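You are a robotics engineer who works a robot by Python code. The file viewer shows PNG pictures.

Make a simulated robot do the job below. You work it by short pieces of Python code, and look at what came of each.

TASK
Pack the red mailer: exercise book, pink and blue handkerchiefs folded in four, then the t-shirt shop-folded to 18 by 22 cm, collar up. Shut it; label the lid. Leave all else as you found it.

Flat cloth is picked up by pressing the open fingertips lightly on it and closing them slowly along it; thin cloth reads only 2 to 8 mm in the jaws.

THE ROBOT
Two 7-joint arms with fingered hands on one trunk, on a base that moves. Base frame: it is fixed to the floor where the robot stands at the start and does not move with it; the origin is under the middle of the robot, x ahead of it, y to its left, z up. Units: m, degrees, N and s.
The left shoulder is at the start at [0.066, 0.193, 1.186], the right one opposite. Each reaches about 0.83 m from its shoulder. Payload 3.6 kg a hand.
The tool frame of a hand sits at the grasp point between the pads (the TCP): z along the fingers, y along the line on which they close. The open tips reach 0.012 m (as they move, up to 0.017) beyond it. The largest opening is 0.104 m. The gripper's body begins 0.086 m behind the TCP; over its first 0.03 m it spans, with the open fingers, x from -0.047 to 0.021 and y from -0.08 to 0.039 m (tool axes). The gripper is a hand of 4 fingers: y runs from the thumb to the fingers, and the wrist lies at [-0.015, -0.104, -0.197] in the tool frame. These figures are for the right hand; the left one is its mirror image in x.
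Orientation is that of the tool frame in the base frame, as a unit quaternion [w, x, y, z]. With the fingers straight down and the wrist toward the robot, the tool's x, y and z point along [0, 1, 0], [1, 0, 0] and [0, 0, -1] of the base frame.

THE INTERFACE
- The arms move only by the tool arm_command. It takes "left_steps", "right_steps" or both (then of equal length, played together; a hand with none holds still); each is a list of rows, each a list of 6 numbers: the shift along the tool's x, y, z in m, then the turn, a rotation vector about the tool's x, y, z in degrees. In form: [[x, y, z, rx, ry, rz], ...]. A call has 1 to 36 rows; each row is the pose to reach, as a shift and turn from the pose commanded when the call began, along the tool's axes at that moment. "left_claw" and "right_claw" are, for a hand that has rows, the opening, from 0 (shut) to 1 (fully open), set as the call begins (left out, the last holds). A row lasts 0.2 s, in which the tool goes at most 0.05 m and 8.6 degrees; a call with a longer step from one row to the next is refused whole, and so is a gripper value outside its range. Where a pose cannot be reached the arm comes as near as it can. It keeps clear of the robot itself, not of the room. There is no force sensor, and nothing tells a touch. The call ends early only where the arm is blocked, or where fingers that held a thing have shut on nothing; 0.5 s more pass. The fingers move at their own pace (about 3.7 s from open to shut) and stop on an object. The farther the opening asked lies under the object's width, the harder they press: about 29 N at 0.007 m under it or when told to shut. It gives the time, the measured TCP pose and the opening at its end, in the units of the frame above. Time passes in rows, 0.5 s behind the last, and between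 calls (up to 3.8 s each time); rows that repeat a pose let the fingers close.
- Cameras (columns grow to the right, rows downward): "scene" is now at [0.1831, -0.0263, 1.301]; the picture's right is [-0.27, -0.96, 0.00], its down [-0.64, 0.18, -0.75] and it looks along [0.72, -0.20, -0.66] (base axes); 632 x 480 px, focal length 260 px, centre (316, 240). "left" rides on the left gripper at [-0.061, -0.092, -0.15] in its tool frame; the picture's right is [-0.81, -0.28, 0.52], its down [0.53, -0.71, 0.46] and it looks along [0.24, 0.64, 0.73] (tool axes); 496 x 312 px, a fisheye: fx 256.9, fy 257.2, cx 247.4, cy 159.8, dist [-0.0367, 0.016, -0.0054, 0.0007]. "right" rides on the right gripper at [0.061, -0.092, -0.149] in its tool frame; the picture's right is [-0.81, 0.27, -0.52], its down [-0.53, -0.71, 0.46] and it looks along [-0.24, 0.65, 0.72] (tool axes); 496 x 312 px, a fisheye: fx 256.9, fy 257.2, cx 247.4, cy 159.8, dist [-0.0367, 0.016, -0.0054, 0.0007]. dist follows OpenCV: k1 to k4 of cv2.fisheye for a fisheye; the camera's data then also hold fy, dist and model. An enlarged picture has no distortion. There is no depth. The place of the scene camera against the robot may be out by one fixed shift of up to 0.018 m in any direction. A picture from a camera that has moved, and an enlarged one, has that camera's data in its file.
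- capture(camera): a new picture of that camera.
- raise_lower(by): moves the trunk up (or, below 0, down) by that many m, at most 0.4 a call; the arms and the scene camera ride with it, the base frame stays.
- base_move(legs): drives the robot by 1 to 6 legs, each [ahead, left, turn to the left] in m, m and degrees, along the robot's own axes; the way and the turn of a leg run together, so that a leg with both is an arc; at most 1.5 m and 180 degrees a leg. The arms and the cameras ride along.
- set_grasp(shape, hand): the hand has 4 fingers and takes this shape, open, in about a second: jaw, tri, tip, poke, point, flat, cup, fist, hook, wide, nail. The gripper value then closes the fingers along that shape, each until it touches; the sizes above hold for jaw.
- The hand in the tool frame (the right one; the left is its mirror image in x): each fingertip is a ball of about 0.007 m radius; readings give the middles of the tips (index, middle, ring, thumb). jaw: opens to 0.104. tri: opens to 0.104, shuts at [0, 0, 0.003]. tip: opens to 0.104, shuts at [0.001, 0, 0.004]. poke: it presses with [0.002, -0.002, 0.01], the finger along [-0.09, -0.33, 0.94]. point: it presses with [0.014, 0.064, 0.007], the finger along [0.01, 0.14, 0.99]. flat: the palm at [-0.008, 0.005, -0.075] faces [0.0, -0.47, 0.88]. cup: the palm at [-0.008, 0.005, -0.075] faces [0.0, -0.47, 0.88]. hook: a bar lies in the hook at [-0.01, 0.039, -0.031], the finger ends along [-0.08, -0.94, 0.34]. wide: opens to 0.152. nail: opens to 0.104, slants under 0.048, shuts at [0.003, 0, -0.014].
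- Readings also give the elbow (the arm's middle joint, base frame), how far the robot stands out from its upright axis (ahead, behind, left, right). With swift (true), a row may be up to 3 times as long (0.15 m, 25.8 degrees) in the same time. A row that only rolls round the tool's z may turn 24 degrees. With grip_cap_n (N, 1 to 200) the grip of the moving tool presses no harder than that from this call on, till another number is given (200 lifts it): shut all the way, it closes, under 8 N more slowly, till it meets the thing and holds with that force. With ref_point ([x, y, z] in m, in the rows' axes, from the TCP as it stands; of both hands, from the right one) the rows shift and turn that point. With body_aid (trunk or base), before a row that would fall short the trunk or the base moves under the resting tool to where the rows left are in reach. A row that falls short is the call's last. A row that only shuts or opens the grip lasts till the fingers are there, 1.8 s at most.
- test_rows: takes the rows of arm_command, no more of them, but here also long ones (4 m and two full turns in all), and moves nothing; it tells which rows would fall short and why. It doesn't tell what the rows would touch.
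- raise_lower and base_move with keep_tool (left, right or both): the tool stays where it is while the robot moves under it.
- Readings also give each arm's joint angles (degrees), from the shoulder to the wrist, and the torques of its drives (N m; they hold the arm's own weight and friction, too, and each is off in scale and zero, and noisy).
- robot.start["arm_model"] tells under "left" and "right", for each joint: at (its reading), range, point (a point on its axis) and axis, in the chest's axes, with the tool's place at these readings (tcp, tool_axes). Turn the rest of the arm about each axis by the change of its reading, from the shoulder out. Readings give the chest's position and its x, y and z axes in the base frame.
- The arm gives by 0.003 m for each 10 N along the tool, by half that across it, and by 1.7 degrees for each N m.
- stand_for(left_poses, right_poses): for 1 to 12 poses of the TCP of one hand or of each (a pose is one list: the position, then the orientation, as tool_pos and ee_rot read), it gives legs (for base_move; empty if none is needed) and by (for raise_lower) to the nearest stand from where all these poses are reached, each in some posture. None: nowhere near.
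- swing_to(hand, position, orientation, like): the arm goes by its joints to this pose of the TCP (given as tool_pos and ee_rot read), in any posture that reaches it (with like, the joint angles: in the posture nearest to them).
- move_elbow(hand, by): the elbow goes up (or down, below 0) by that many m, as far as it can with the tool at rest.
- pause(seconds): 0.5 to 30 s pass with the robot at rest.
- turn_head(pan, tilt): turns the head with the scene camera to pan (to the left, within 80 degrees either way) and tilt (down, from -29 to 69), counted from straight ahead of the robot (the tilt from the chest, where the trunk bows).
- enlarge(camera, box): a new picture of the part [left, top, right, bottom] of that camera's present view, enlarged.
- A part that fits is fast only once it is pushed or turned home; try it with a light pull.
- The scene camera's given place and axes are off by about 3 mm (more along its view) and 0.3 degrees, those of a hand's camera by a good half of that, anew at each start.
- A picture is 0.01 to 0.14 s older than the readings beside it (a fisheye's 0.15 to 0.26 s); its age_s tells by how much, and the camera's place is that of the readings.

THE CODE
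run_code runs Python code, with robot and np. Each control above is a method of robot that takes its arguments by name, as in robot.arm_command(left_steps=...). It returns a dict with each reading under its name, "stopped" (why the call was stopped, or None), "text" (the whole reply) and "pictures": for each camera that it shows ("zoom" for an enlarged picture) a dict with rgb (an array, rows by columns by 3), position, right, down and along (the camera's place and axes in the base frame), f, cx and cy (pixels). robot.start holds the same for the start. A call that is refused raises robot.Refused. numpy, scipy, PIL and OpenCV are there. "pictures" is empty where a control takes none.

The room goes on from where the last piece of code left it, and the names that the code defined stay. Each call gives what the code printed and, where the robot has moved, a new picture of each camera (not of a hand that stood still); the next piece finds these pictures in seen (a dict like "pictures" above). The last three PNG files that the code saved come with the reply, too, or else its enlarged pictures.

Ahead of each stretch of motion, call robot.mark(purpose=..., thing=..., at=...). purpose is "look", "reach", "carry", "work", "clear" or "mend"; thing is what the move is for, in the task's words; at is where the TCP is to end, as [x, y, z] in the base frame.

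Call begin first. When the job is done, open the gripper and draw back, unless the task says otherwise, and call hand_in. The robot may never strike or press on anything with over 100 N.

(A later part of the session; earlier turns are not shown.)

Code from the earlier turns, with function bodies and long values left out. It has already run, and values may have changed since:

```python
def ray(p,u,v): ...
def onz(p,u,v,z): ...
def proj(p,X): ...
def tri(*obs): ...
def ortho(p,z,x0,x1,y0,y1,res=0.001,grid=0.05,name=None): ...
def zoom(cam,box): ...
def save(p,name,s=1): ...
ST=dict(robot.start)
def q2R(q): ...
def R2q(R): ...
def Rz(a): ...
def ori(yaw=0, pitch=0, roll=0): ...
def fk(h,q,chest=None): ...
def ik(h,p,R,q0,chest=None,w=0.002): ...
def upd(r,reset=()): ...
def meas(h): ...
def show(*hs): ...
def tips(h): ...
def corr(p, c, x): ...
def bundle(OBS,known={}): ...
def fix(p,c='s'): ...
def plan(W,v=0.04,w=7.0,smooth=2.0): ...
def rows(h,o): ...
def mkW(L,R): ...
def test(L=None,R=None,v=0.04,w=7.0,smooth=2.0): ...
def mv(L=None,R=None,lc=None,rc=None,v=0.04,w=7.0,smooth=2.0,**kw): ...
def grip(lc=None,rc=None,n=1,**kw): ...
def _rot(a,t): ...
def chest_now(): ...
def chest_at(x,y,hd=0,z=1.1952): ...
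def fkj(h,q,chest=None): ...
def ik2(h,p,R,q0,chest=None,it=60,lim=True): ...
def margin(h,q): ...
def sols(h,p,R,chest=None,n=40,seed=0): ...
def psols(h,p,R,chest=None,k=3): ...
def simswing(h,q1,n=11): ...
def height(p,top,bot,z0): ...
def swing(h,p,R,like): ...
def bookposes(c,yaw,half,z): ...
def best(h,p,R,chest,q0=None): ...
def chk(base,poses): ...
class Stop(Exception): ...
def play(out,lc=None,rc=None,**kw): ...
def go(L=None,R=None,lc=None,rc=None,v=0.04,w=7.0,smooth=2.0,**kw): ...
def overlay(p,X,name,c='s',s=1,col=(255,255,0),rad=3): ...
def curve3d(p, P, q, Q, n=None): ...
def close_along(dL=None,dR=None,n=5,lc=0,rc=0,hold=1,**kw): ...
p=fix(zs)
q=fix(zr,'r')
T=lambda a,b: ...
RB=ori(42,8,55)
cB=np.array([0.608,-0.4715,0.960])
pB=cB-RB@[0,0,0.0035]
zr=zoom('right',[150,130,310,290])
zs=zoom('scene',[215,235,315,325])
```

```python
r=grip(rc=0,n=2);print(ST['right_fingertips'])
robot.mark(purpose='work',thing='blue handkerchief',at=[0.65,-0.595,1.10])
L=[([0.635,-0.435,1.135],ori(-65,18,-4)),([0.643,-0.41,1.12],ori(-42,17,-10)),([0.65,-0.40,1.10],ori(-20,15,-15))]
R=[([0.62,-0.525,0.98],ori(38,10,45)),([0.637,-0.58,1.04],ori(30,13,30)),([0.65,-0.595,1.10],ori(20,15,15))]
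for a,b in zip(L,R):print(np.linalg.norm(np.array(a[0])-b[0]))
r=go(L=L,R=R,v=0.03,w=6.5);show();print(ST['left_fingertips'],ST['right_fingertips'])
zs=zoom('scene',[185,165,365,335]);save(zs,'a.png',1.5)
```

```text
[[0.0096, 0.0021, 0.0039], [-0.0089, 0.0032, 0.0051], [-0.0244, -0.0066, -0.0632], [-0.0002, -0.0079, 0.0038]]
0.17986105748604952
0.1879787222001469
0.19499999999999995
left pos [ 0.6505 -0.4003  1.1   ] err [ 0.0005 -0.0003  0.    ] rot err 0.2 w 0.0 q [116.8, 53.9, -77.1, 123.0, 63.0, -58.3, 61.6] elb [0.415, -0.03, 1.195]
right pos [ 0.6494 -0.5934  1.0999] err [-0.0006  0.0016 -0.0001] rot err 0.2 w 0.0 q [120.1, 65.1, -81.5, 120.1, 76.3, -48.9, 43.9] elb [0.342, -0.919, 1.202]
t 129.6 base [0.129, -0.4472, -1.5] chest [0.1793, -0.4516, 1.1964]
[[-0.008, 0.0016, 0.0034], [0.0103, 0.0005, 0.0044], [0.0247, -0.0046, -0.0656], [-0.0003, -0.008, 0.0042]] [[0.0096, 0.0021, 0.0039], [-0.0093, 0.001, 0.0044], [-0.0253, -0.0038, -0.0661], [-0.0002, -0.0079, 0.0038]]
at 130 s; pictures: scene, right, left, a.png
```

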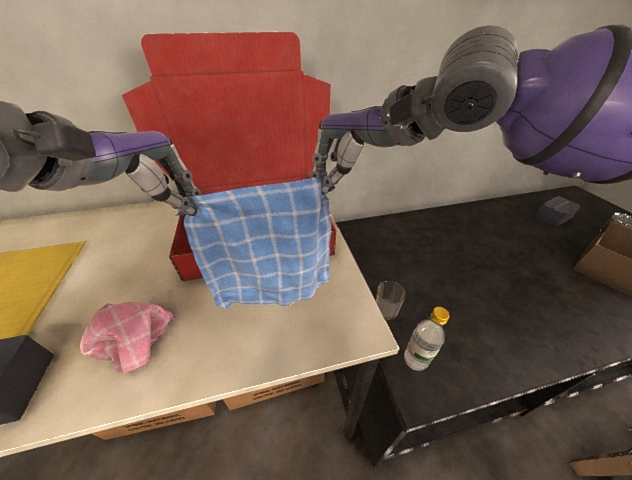

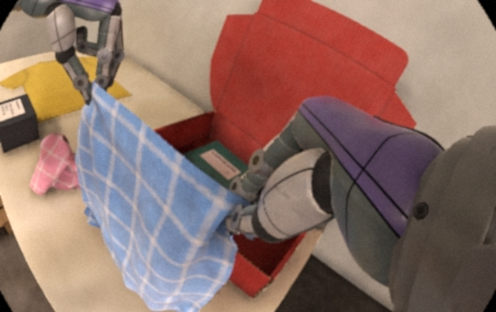

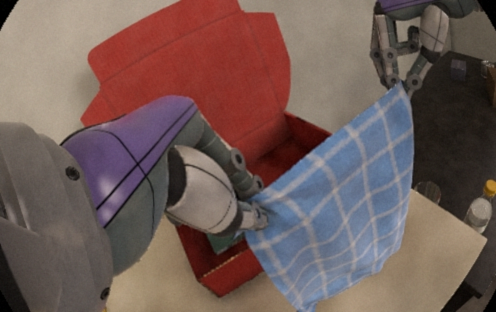

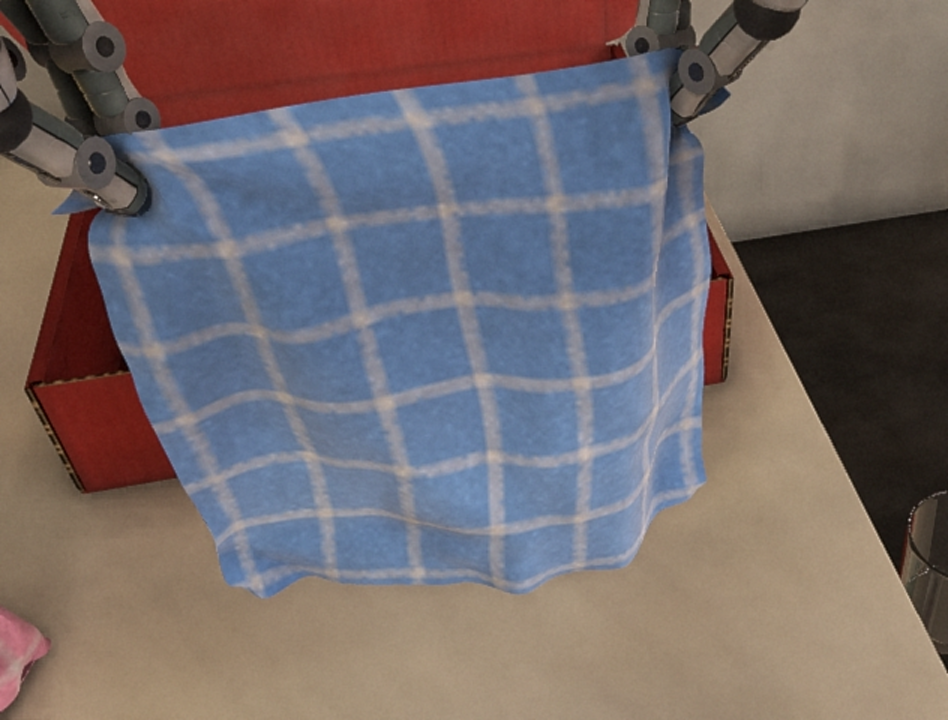

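```python
def pair(x,z,yc,half,yaw=25,pitch=10,roll=12,ang=-2.5):
    c=np.array([x,yc,z]);ey=Rz(ang)[:,1]
    return (c+ey*half,ori(-yaw+ang,pitch,-roll)),(c-ey*half,ori(yaw+ang,pitch,roll))
print(tri((fix(zs),262/1.5,597/1.5),(fix(seen['left'],'l'),303,311)))
W=[pair(0.545,1.082,-0.50,0.098,25,4,14),pair(0.55,1.06,-0.50,0.098,25,4,14),pair(0.64,0.995,-0.50,0.098,22,4,12),pair(0.715,0.93,-0.50,0.098,20,4,10)]
chk(None,[('left',)+W[0][0],('right',)+W[0][1]])
robot.mark(purpose='work',thing='blue handkerchief',at=[0.719,-0.402,0.93])
r=go(L=[w[0] for w in W],R=[w[1] for w in W],v=[0.02,0.012,0.018,0.018]);show()
zs=zoom('scene',[185,230,365,380]);save(zs,'a.png',1.5)
```

```text
(array([ 0.6497, -0.3918,  0.8581]), [0.0003, 0.0003])
   left [ 0.55 -0.4   1.08] ('m9', array([110.,  55., -66., 135.,  75., -72.,  60.]))
   right [ 0.54 -0.6   1.08] ('m8', array([ 76.,  56., -23., 136.,  77., -87.,  43.]))
left pos [ 0.719  -0.4018  0.9293] err [-0.0003  0.0003 -0.0007] rot err 0.3 w 0.0 q [103.8, 41.3, -86.1, 98.1, 59.7, -49.2, 46.7] elb [0.454, -0.082, 1.134]
right pos [ 0.7103 -0.5972  0.9292] err [-0.0004  0.0007 -0.0008] rot err 0.3 w 0.0 q [107.5, 51.1, -91.4, 100.6, 64.5, -43.6, 42.7] elb [0.402, -0.875, 1.153]
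t 134.6 base [0.129, -0.4472, -1.5] chest [0.1793, -0.4516, 1.1966]
at 135 s; pictures: scene, right, left, a.png
```

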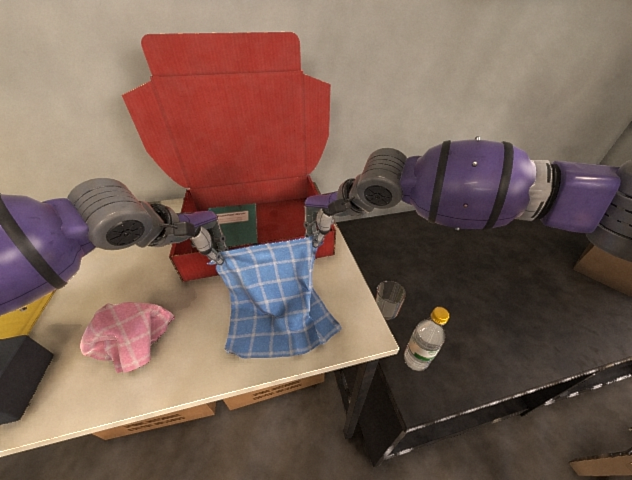

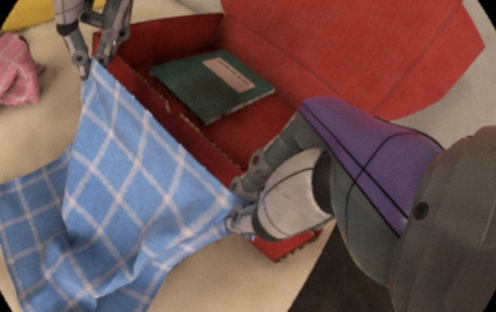

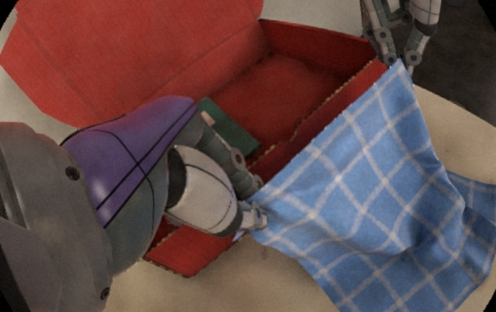

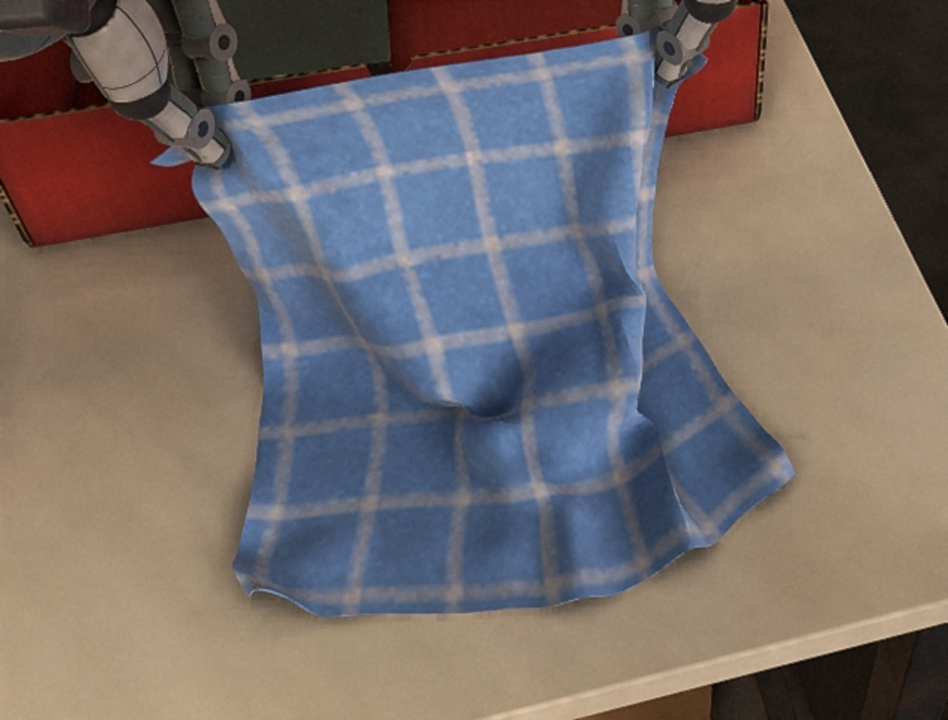

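```python
p=fix(zs)
ortho(p,0.825,0.49,0.76,-0.68,-0.33,res=0.0004,grid=0.02,name='a.png')
print(onz(p,240/1.5,580/1.5,0.828),onz(p,795/1.5,472/1.5,0.826),onz(p,500/1.5,612/1.5,0.824))
print([onz(p,a/1.5,b/1.5,0.826) for a,b in[(262,580),(276,512),(285,430),(288,350)]]);print([onz(p,a/1.5,b/1.5,0.826) for a,b in[(772,465),(727,403),(688,340),(645,275)]])
```

```text
[ 0.5702 -0.384   0.828 ] [ 0.5507 -0.6081  0.826 ] [ 0.5301 -0.4784  0.824 ]
[array([ 0.5688, -0.3918,  0.826 ]), array([ 0.5963, -0.3989,  0.826 ]), array([ 0.6338, -0.4051,  0.826 ]), array([ 0.6755, -0.4093,  0.826 ])]
[array([ 0.5566, -0.6   ,  0.826 ]), array([ 0.5905, -0.5916,  0.826 ]), array([ 0.6271, -0.5853,  0.826 ]), array([ 0.669 , -0.5769,  0.826 ])]
at 135 s; pictures: a.png
```

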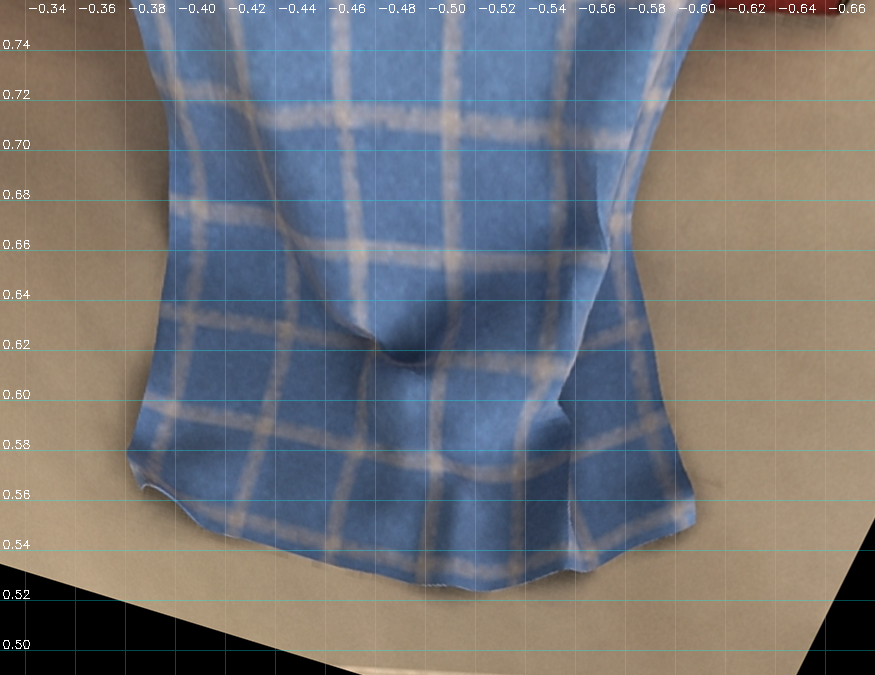

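```python
robot.mark(purpose='mend',thing='blue handkerchief',at=[0.57,-0.40,1.085])
W=[pair(0.65,1.0,-0.50,0.099,10,4,4),pair(0.565,1.088,-0.50,0.101,0,4,-4)]
chk(None,[('left',)+W[-1][0],('right',)+W[-1][1]])
r=go(L=[w[0] for w in W],R=[w[1] for w in W],v=0.025);show();print(ST['left_fingertips'],ST['right_fingertips'])
zs=zoom('scene',[150,180,380,380]);save(zs,'a.png',1.5)
```

```text
left [ 0.57 -0.4   1.09] ('m3', array([ 114.,   33.,  -67.,  132.,   60., -112.,   83.]))
   right [ 0.56 -0.6   1.09] ('m6', array([ 114.,   50.,  -66.,  138.,   63., -106.,   78.]))
left pos [ 0.5696 -0.3988  1.0888] err [0.0002 0.0003 0.0008] rot err 0.3 w 0.0 q [126.4, 35.8, -79.6, 132.3, 65.3, -102.8, 88.8] elb [0.471, -0.107, 1.238]
right pos [ 0.5602 -0.5993  1.0876] err [-0.0004  0.0016 -0.0004] rot err 0.1 w 0.0 q [130.7, 52.0, -83.5, 137.9, 67.7, -96.1, 82.8] elb [0.394, -0.878, 1.242]
t 137.3 base [0.129, -0.4472, -1.5] chest [0.1795, -0.4516, 1.1955]
[[-0.008, 0.0016, 0.0034], [0.0104, 0.0001, 0.0037], [0.0247, -0.0046, -0.0656], [-0.0003, -0.008, 0.0042]] [[0.0096, 0.0021, 0.0039], [-0.0093, 0.001, 0.0044], [-0.0253, -0.0038, -0.0661], [0.0011, -0.0082, 0.0045]]
at 137 s; pictures: scene, right, left, a.png
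```

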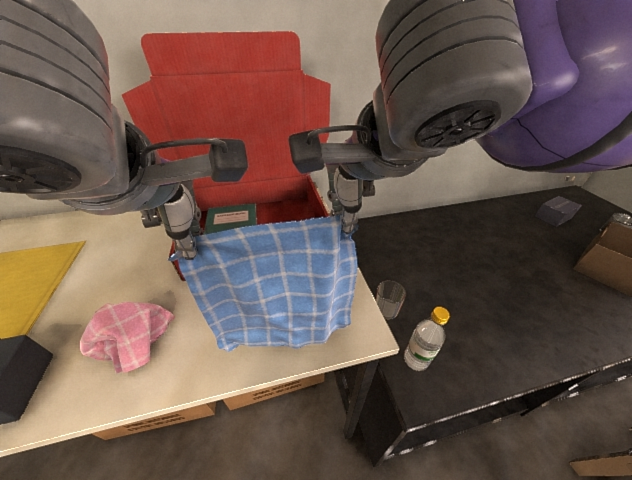

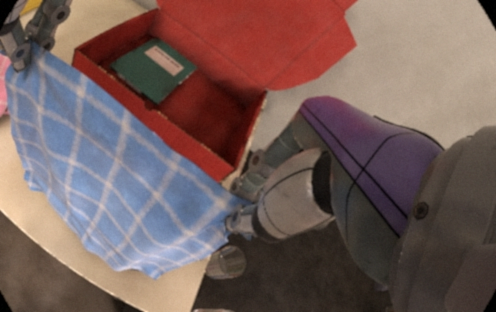

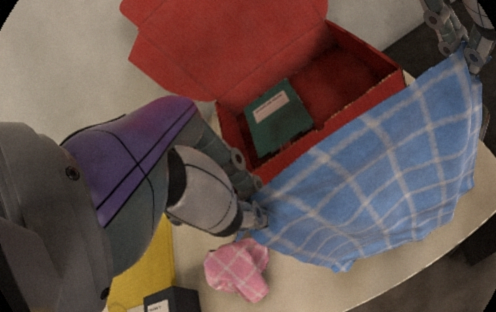

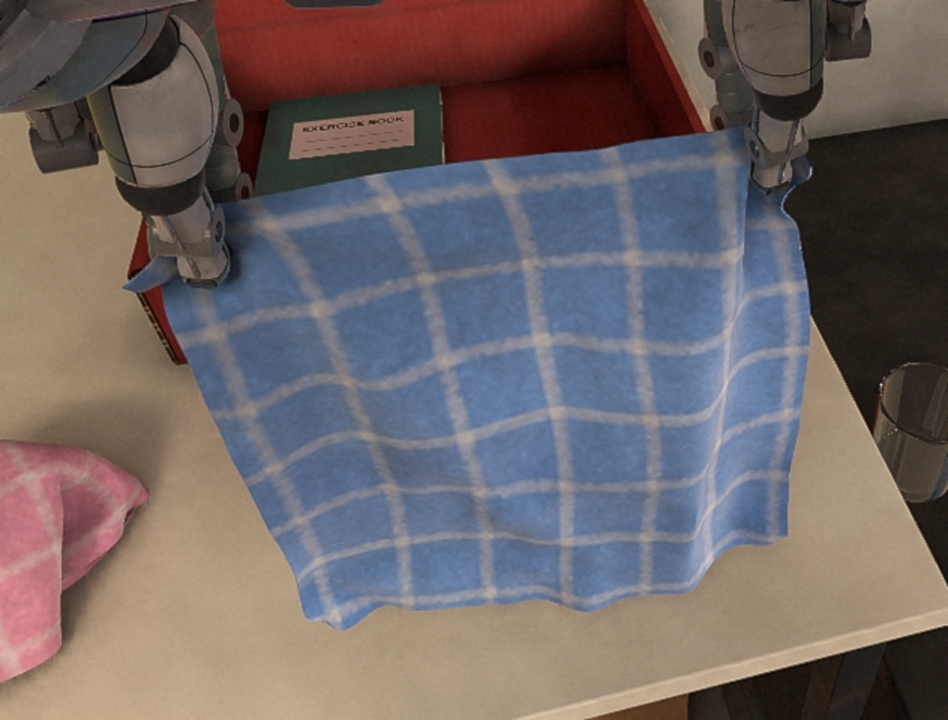

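```python
robot.mark(purpose='work',thing='blue handkerchief',at=[0.719,-0.399,0.93])
W=[pair(0.565,1.058,-0.50,0.102,0,4,-4),pair(0.64,0.995,-0.50,0.102,0,2,-4),pair(0.715,0.925,-0.50,0.102,0,0,-4)]
r=go(L=[w[0] for w in W],R=[w[1] for w in W],v=[0.014,0.018,0.018]);show()
zs=zoom('scene',[185,230,365,380]);save(zs,'a.png',1.2);ortho(fix(zs),0.825,0.49,0.76,-0.68,-0.33,res=0.0004,grid=0.02,name='b.png');
```

```text
left pos [ 0.7194 -0.3975  0.9241] err [-0.      0.0006 -0.0009] rot err 0.2 w 0.0 q [109.4, 30.4, -92.1, 97.9, 46.6, -75.5, 72.0] elb [0.487, -0.134, 1.15]
right pos [ 0.71   -0.6005  0.925 ] err [-0.0006  0.0014  0.    ] rot err 0.0 w 0.0 q [111.2, 40.8, -94.4, 102.7, 47.8, -71.8, 70.4] elb [0.442, -0.833, 1.16]
t 141.2 base [0.129, -0.4472, -1.5] chest [0.1796, -0.4515, 1.1954]
at 141 s; pictures: scene, right, left, a.png, b.png
```

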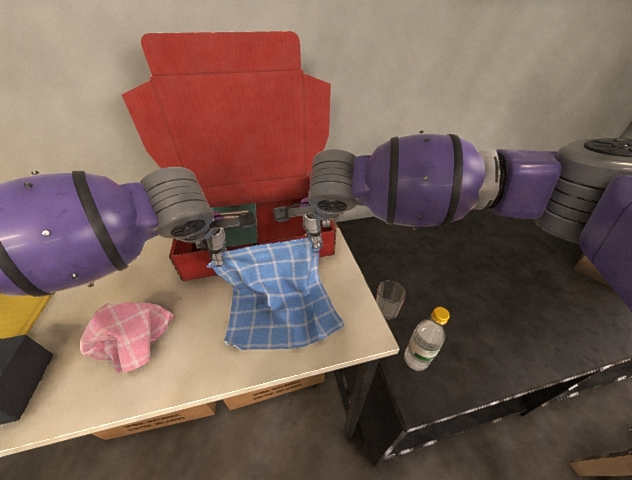

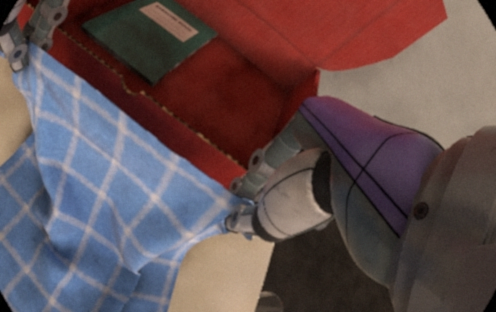

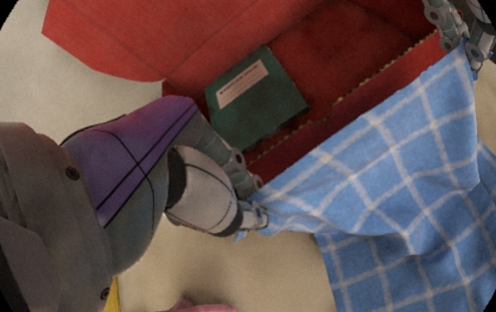

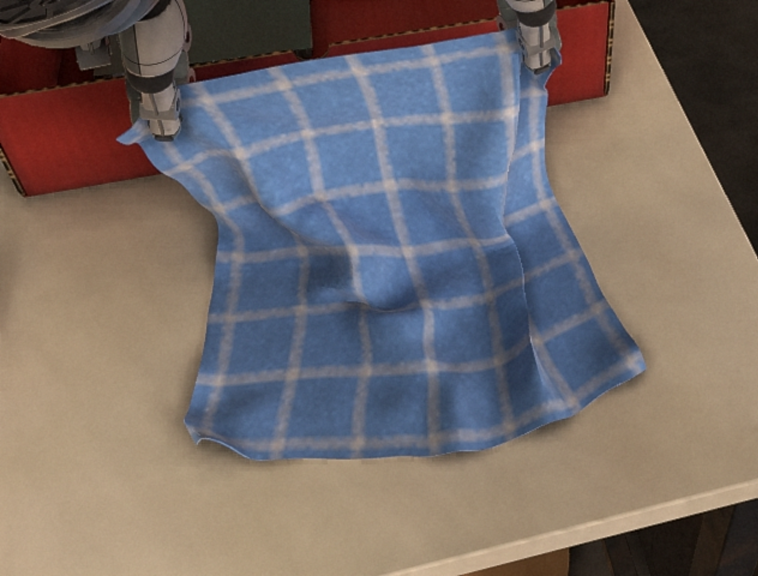

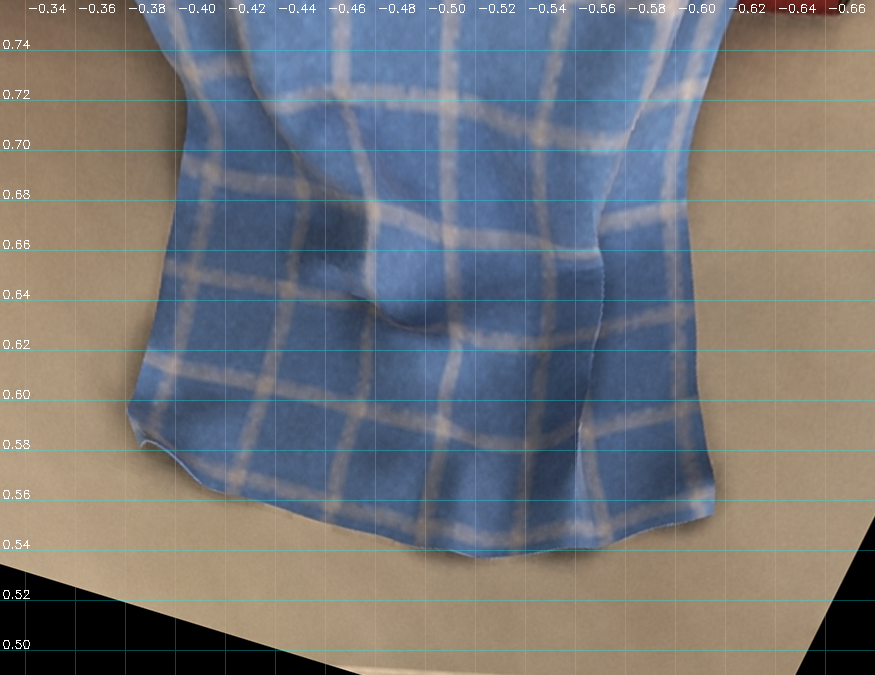

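```python
W=[pair(0.675,0.927,-0.501,0.102,0,8,-3,-3),pair(0.625,0.902,-0.502,0.102,0,20,-2,-4),pair(0.592,0.866,-0.502,0.102,0,30,0,-5),pair(0.578,0.842,-0.502,0.102,0,35,0,-5.8)]
robot.mark(purpose='work',thing='blue handkerchief',at=[float(a) for a in W[-1][0][0]])
r=go(L=[w[0] for w in W],R=[w[1] for w in W],v=[0.022,0.022,0.018,0.012]);show()
zs=zoom('scene',[185,250,385,400]);save(zs,'a.png',1.2);ortho(fix(zs),0.828,0.49,0.76,-0.68,-0.33,res=0.0004,grid=0.02,name='b.png');
```

```text
left pos [ 0.5885 -0.4004  0.842 ] err [0.0002 0.0001 0.    ] rot err 0.1 w 0.0 q [86.6, 37.4, -114.4, 125.6, -27.2, -90.7, 107.8] elb [0.429, -0.097, 1.046]
right pos [ 0.5671 -0.6017  0.8416] err [-0.0006  0.0018 -0.0004] rot err 0.1 w 0.0 q [83.8, 48.2, -114.7, 130.6, -30.7, -93.9, 110.5] elb [0.372, -0.864, 1.054]
t 144.0 base [0.129, -0.4472, -1.5] chest [0.1793, -0.4515, 1.1965]
at 144 s; pictures: scene, right, left, a.png, b.png
```

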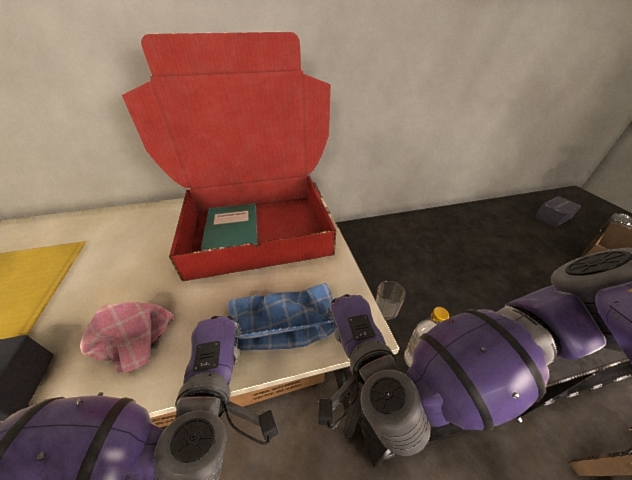

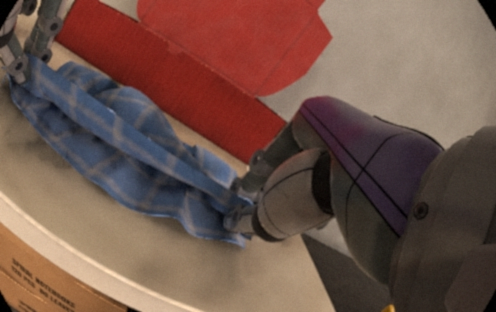

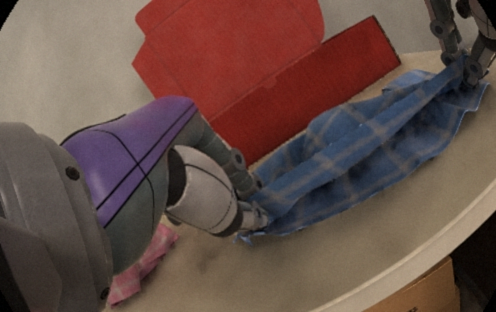

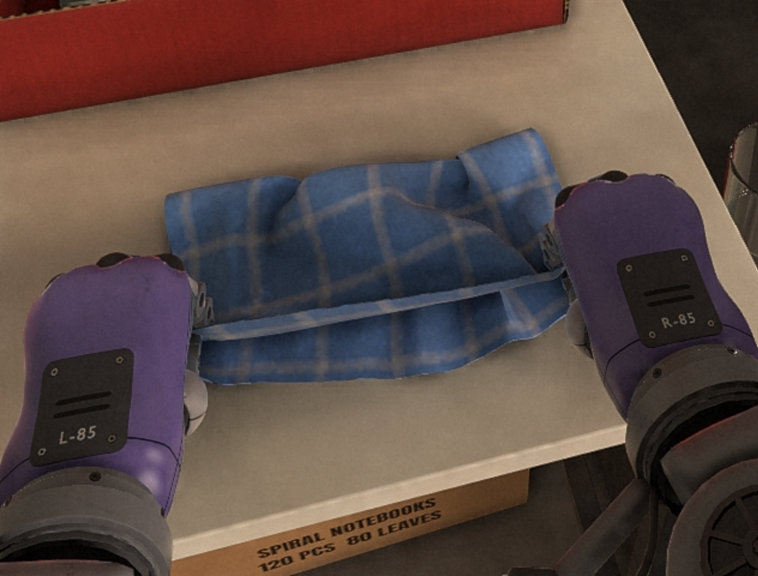

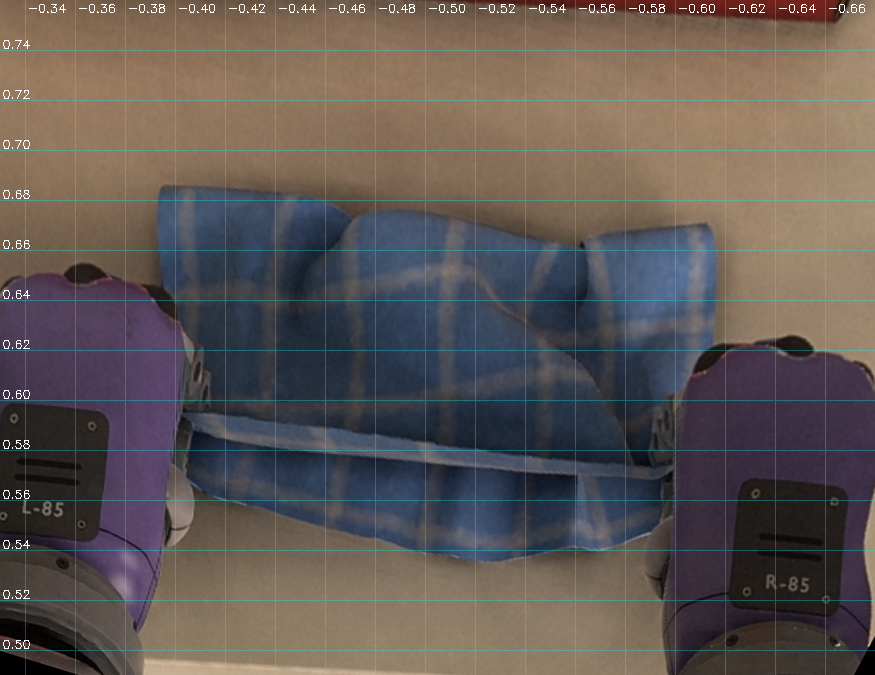

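```python
W=[pair(0.570,0.842,-0.502,0.102,0,38,0,-5.8)]
r=go(L=[w[0] for w in W],R=[w[1] for w in W],v=0.01,smooth=1)
robot.mark(purpose='clear',thing='blue handkerchief',at=[0.56,-0.33,0.90])
r=close_along(dL=[0,0,0.005],dR=[0,0,0.005],n=4,lc=0.22,rc=0.22,hold=0)
W=[pair(0.545,0.851,-0.502,0.135,5,36,4,-5.8),pair(0.555,0.90,-0.502,0.175,25,20,10,-5.8)]
r=go(L=[w[0] for w in W],R=[w[1] for w in W],v=[0.014,0.025],smooth=1.5);show()
def look_top(box,x0,x1,y0,y1,z=0.828,res=0.0004,name='b.png'):
    zs=zoom('scene',box);ortho(fix(zs),z,x0,x1,y0,y1,res=res,grid=0.02,name=name);return zs
zs=look_top([195,265,365,385],0.49,0.74,-0.68,-0.33);save(zs,'a.png',1.3)
```

```text
left pos [ 0.5728 -0.3273  0.9006] err [0.0001 0.0006 0.0006] rot err 0.1 w 0.0244 q [121.0, 71.0, -127.7, 132.3, -0.5, -24.7, 91.8] elb [0.334, 0.025, 1.177]
right pos [ 0.5369 -0.6753  0.8999] err [-0.0004  0.0008 -0.0001] rot err 0.4 w 0.023 q [111.9, 89.6, -119.5, 135.7, 4.1, -21.4, 81.1] elb [0.211, -0.957, 1.169]
t 148.2 base [0.129, -0.4472, -1.5] chest [0.1797, -0.4517, 1.1948]
at 148 s; pictures: scene, right, left, b.png, a.png
```

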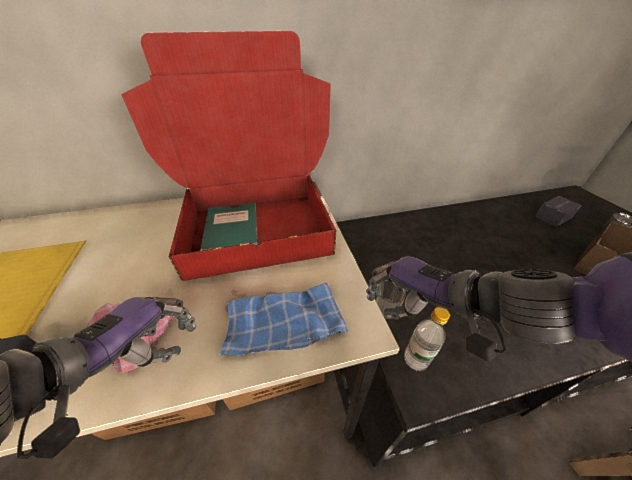

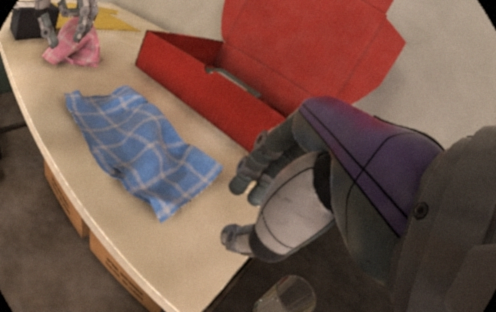

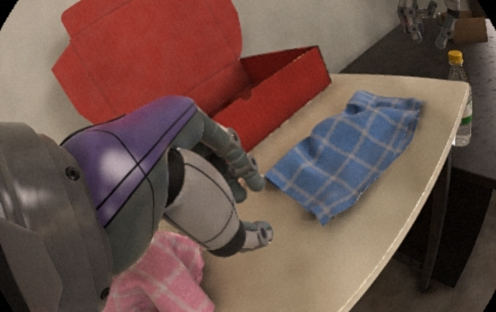

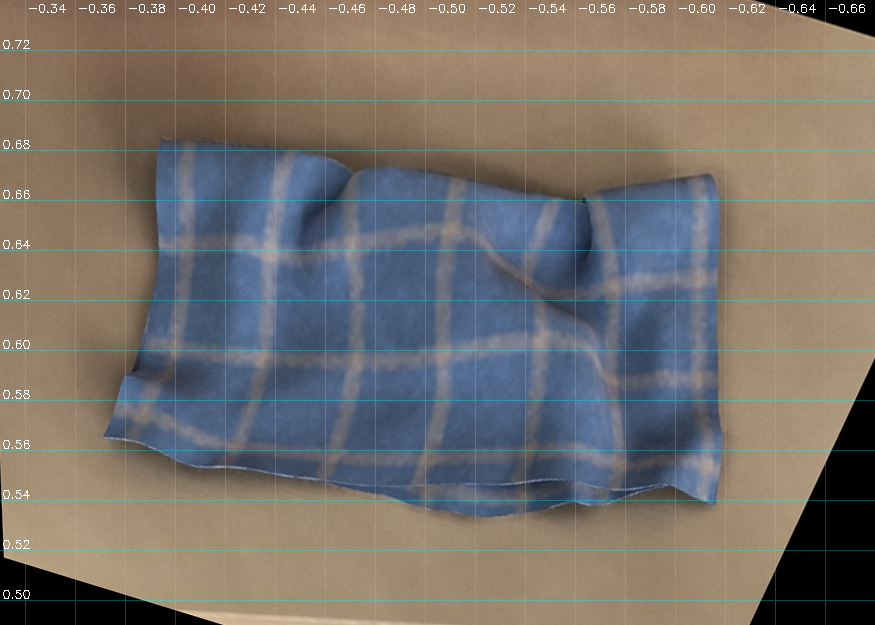

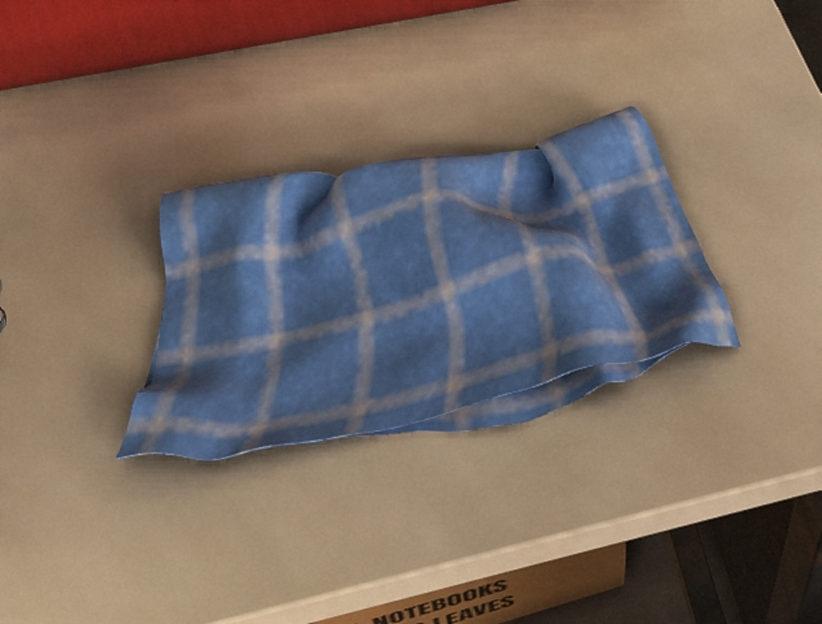

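```python
robot.mark(purpose='reach',thing='pink handkerchief',at=[0.63,-0.30,0.97])
L=[([0.59,-0.30,0.965],ori(-22,12,-15)),([0.62,-0.18,0.99],ori(-15,5,-25))]
R=[([0.57,-0.63,0.95],ori(12,12,6)),([0.63,-0.50,0.97],ori(0,3,0))]
r=go(L=L,R=R,lc=0.35,rc=0.45,v=0.04)
r=upd(robot.base_move(legs=[[-0.005,0.2,0]]),('left','right'));show()
```

```text
left pos [0.6189 0.023  0.9905] err [0. 0. 0.] rot err 0.0 w 0.0363 q [138.8, 85.3, -119.4, 111.3, 107.6, -37.0, 9.4] elb [0.261, 0.251, 1.191]
right pos [ 0.629  -0.2956  0.9701] err [0. 0. 0.] rot err 0.0 w 0.0454 q [122.8, 32.5, -101.4, 120.7, 49.8, -80.1, 93.2] elb [0.467, -0.592, 1.2091]
t 152.8 base [0.1296, -0.2451, -1.2] chest [0.1795, -0.25, 1.1943]
at 153 s; pictures: scene, right, left
```

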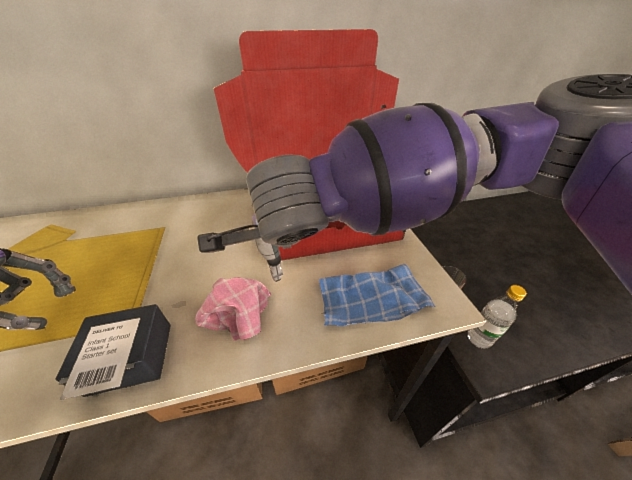

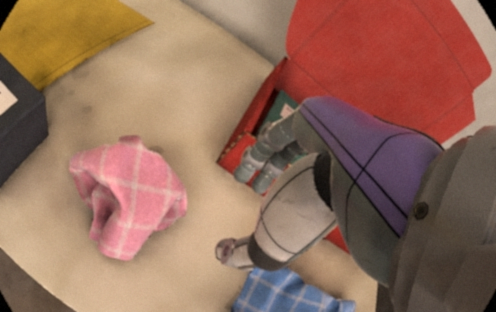

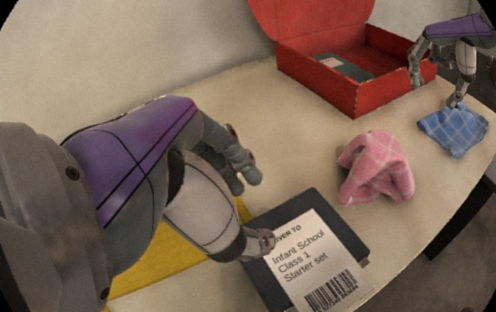

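```python
zs=zoom('scene',[185,265,285,345]);zl=zoom('left',[325,120,425,220])
save(zs,'a.png',1.3);save(zl,'b.png',1.5)
```

```text
at 153 s; pictures: a.png, b.png
```

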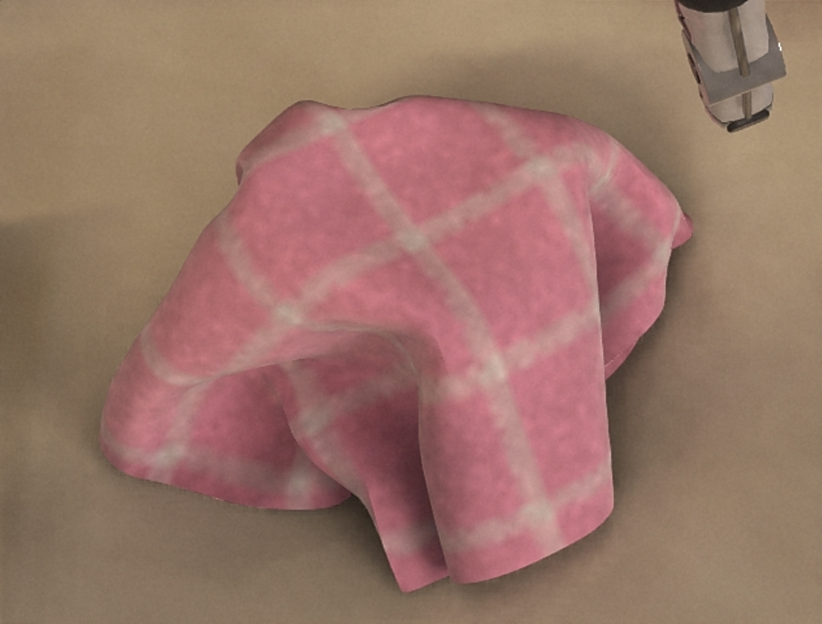

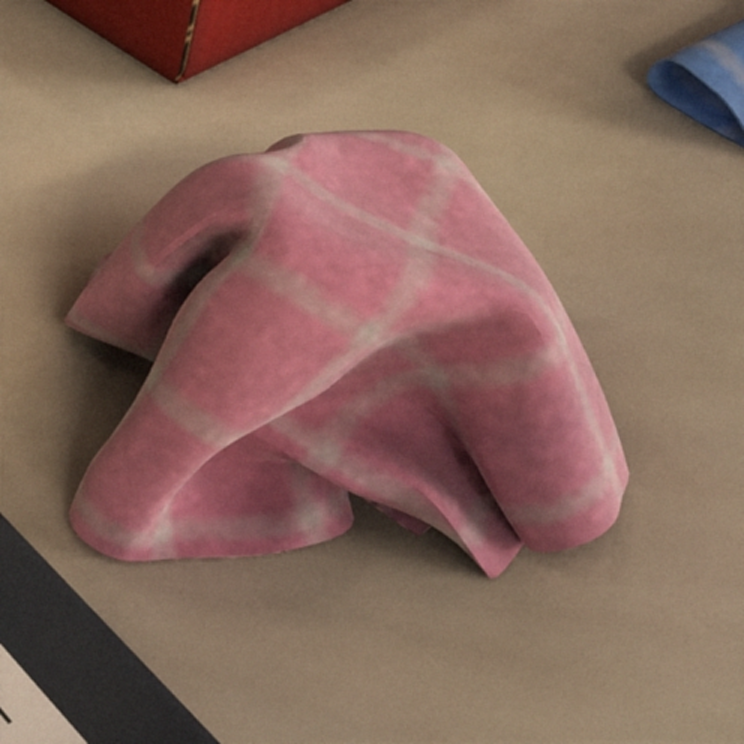

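```python
p=fix(zs);q=fix(zl,'l');T=lambda a,b:tri((p,a[0]/1.3,a[1]/1.3),(q,b[0]/1.5,b[1]/1.5))
r1=T((188,382),(217,440));r0=T((168,460),(160,535));r2=T((143,340),(153,395));r3=T((103,440),(75,520));print(r1,r0,r2,r3)
c=(r1[0]+r0[0]+r2[0]+r3[0])/4;print(c)
assert np.linalg.norm(c-[0.648,-0.138,0.845])<0.02
RP=ori(-10,3,-8);pP=np.array([c[0],c[1]-0.002,0.839])
robot.mark(purpose='reach',thing='pink handkerchief',at=[float(a) for a in pP])
r=go(R=[([0.645,-0.16,0.945],RP),(pP+[0,0.002,0.05],RP),(pP,RP)],v=[0.04,0.03,0.018]);show('right');print(tips('right'))
zr=zoom('right',[150,130,310,290])
r=grip(rc=0,n=2);print(ST['right_fingertips'],ST['right_width'])
zr=zoom('right',[150,130,310,290])
```

```text
(array([ 0.6423, -0.1533,  0.8572]), [0.0016, 0.0016]) (array([ 0.6424, -0.1403,  0.8266]), [0.0015, 0.0015]) (array([ 0.6552, -0.1446,  0.8653]), [0.0041, 0.0041]) (array([ 0.6557, -0.1243,  0.8277]), [0.0039, 0.0039])
[ 0.6489 -0.1406  0.8442]
right pos [ 0.6488 -0.1414  0.839 ] err [-0.0001  0.0012  0.    ] rot err 0.1 w 0.0454 q [96.2, -5.5, -95.0, 77.9, 31.2, -93.8, 92.8] elb [0.482, -0.389, 1.075]
t 155.7 base [0.1296, -0.2447, -1.2] chest [0.1798, -0.2486, 1.1944]
[[ 0.6808 -0.1383  0.8357]
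 [ 0.6777 -0.1549  0.8381]
 [ 0.6348 -0.1569  0.898 ]
 [ 0.6191 -0.1359  0.8339]]
[[0.0078, 0.002, 0.0035], [-0.0082, 0.0054, 0.005], [-0.0254, -0.0062, -0.062], [-0.0002, -0.0097, 0.0036]] 0.0
at 159 s; pictures: scene, right, 227_zoom.png, 229_zoom.png
```

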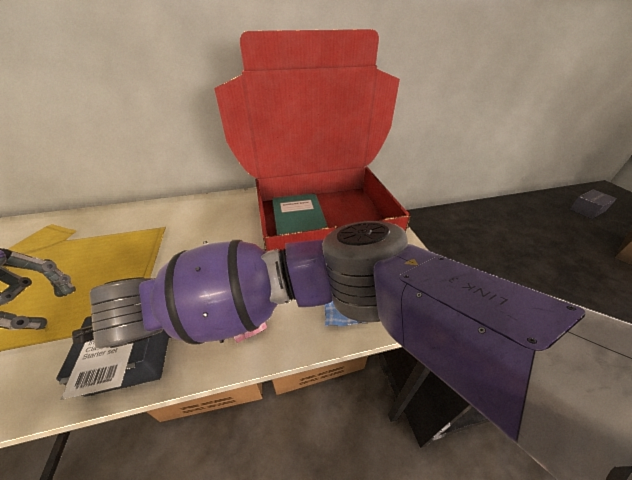

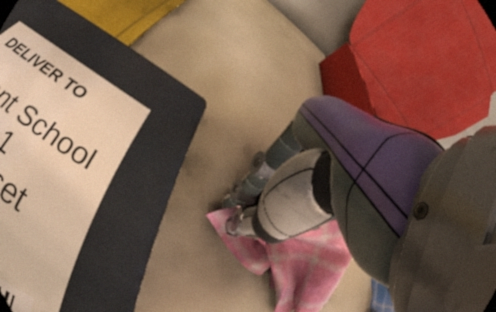

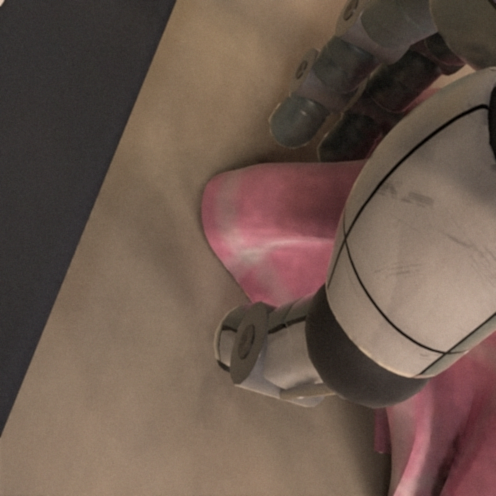

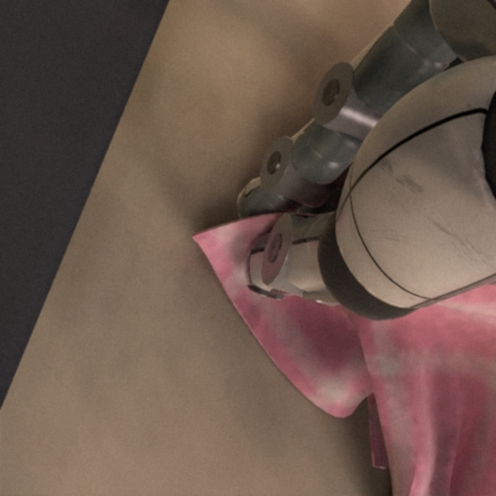

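```python
robot.mark(purpose='work',thing='pink handkerchief',at=[0.635,-0.30,1.11])
r=go(R=[([0.645,-0.17,0.96],ori(-2,5,0)),([0.635,-0.30,1.11],ori(20,12,10))],v=[0.03,0.035]);show('right');print(ST['right_fingertips'])
zs=zoom('scene',[190,160,350,340]);zl=zoom('left',[330,0,496,190])
save(zs,'a.png',1.3);save(zl,'b.png',1.5)
```

```text
right pos [ 0.6353 -0.2994  1.1108] err [0.0003 0.0006 0.0008] rot err 0.1 w 0.0 q [111.1, 45.0, -64.7, 122.4, 63.1, -73.9, 57.7] elb [0.428, -0.649, 1.173]
t 161.5 base [0.1296, -0.2447, -1.2] chest [0.18, -0.2486, 1.1936]
[[0.0078, 0.002, 0.0035], [-0.008, 0.0042, 0.0044], [-0.0255, -0.0039, -0.0667], [-0.0002, -0.0097, 0.0036]]
at 162 s; pictures: scene, right, a.png, b.png
```

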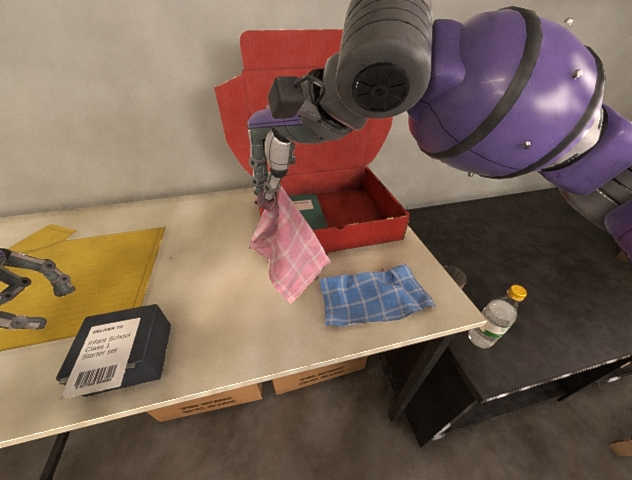

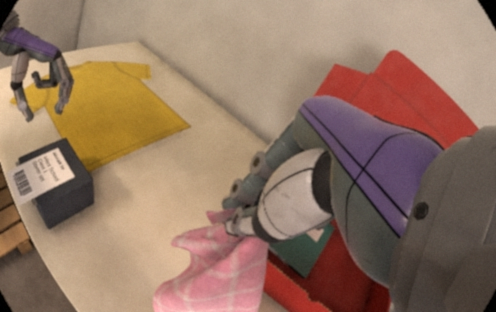

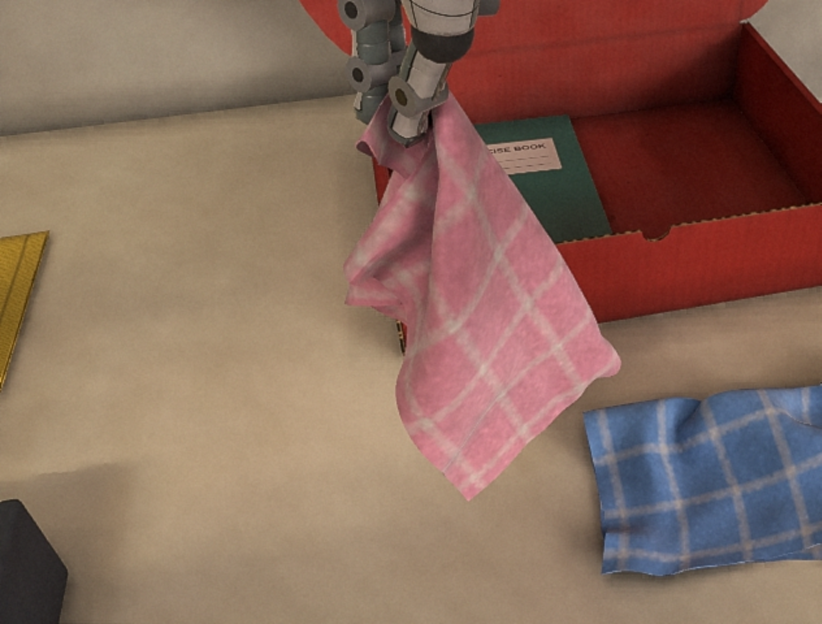

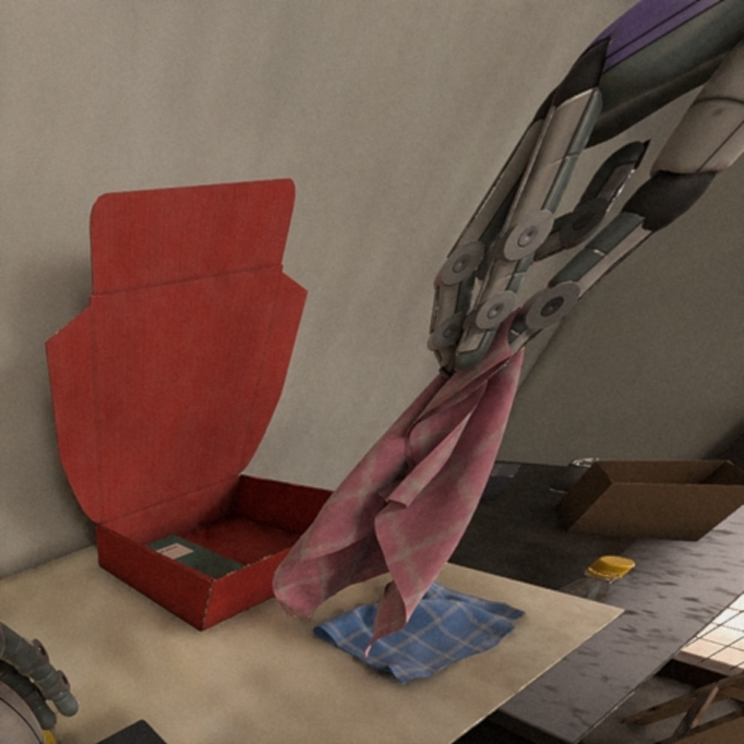

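```python
zs=zoom('scene',[255,235,335,310]);zl=zoom('left',[385,70,465,150]);zr=zoom('right',[130,230,280,312])
save(zs,'a.png',1.2);save(zl,'b.png',1.5);save(zr,'c.png',1.3)
```

```text
at 164 s; pictures: a.png, b.png, c.png
```

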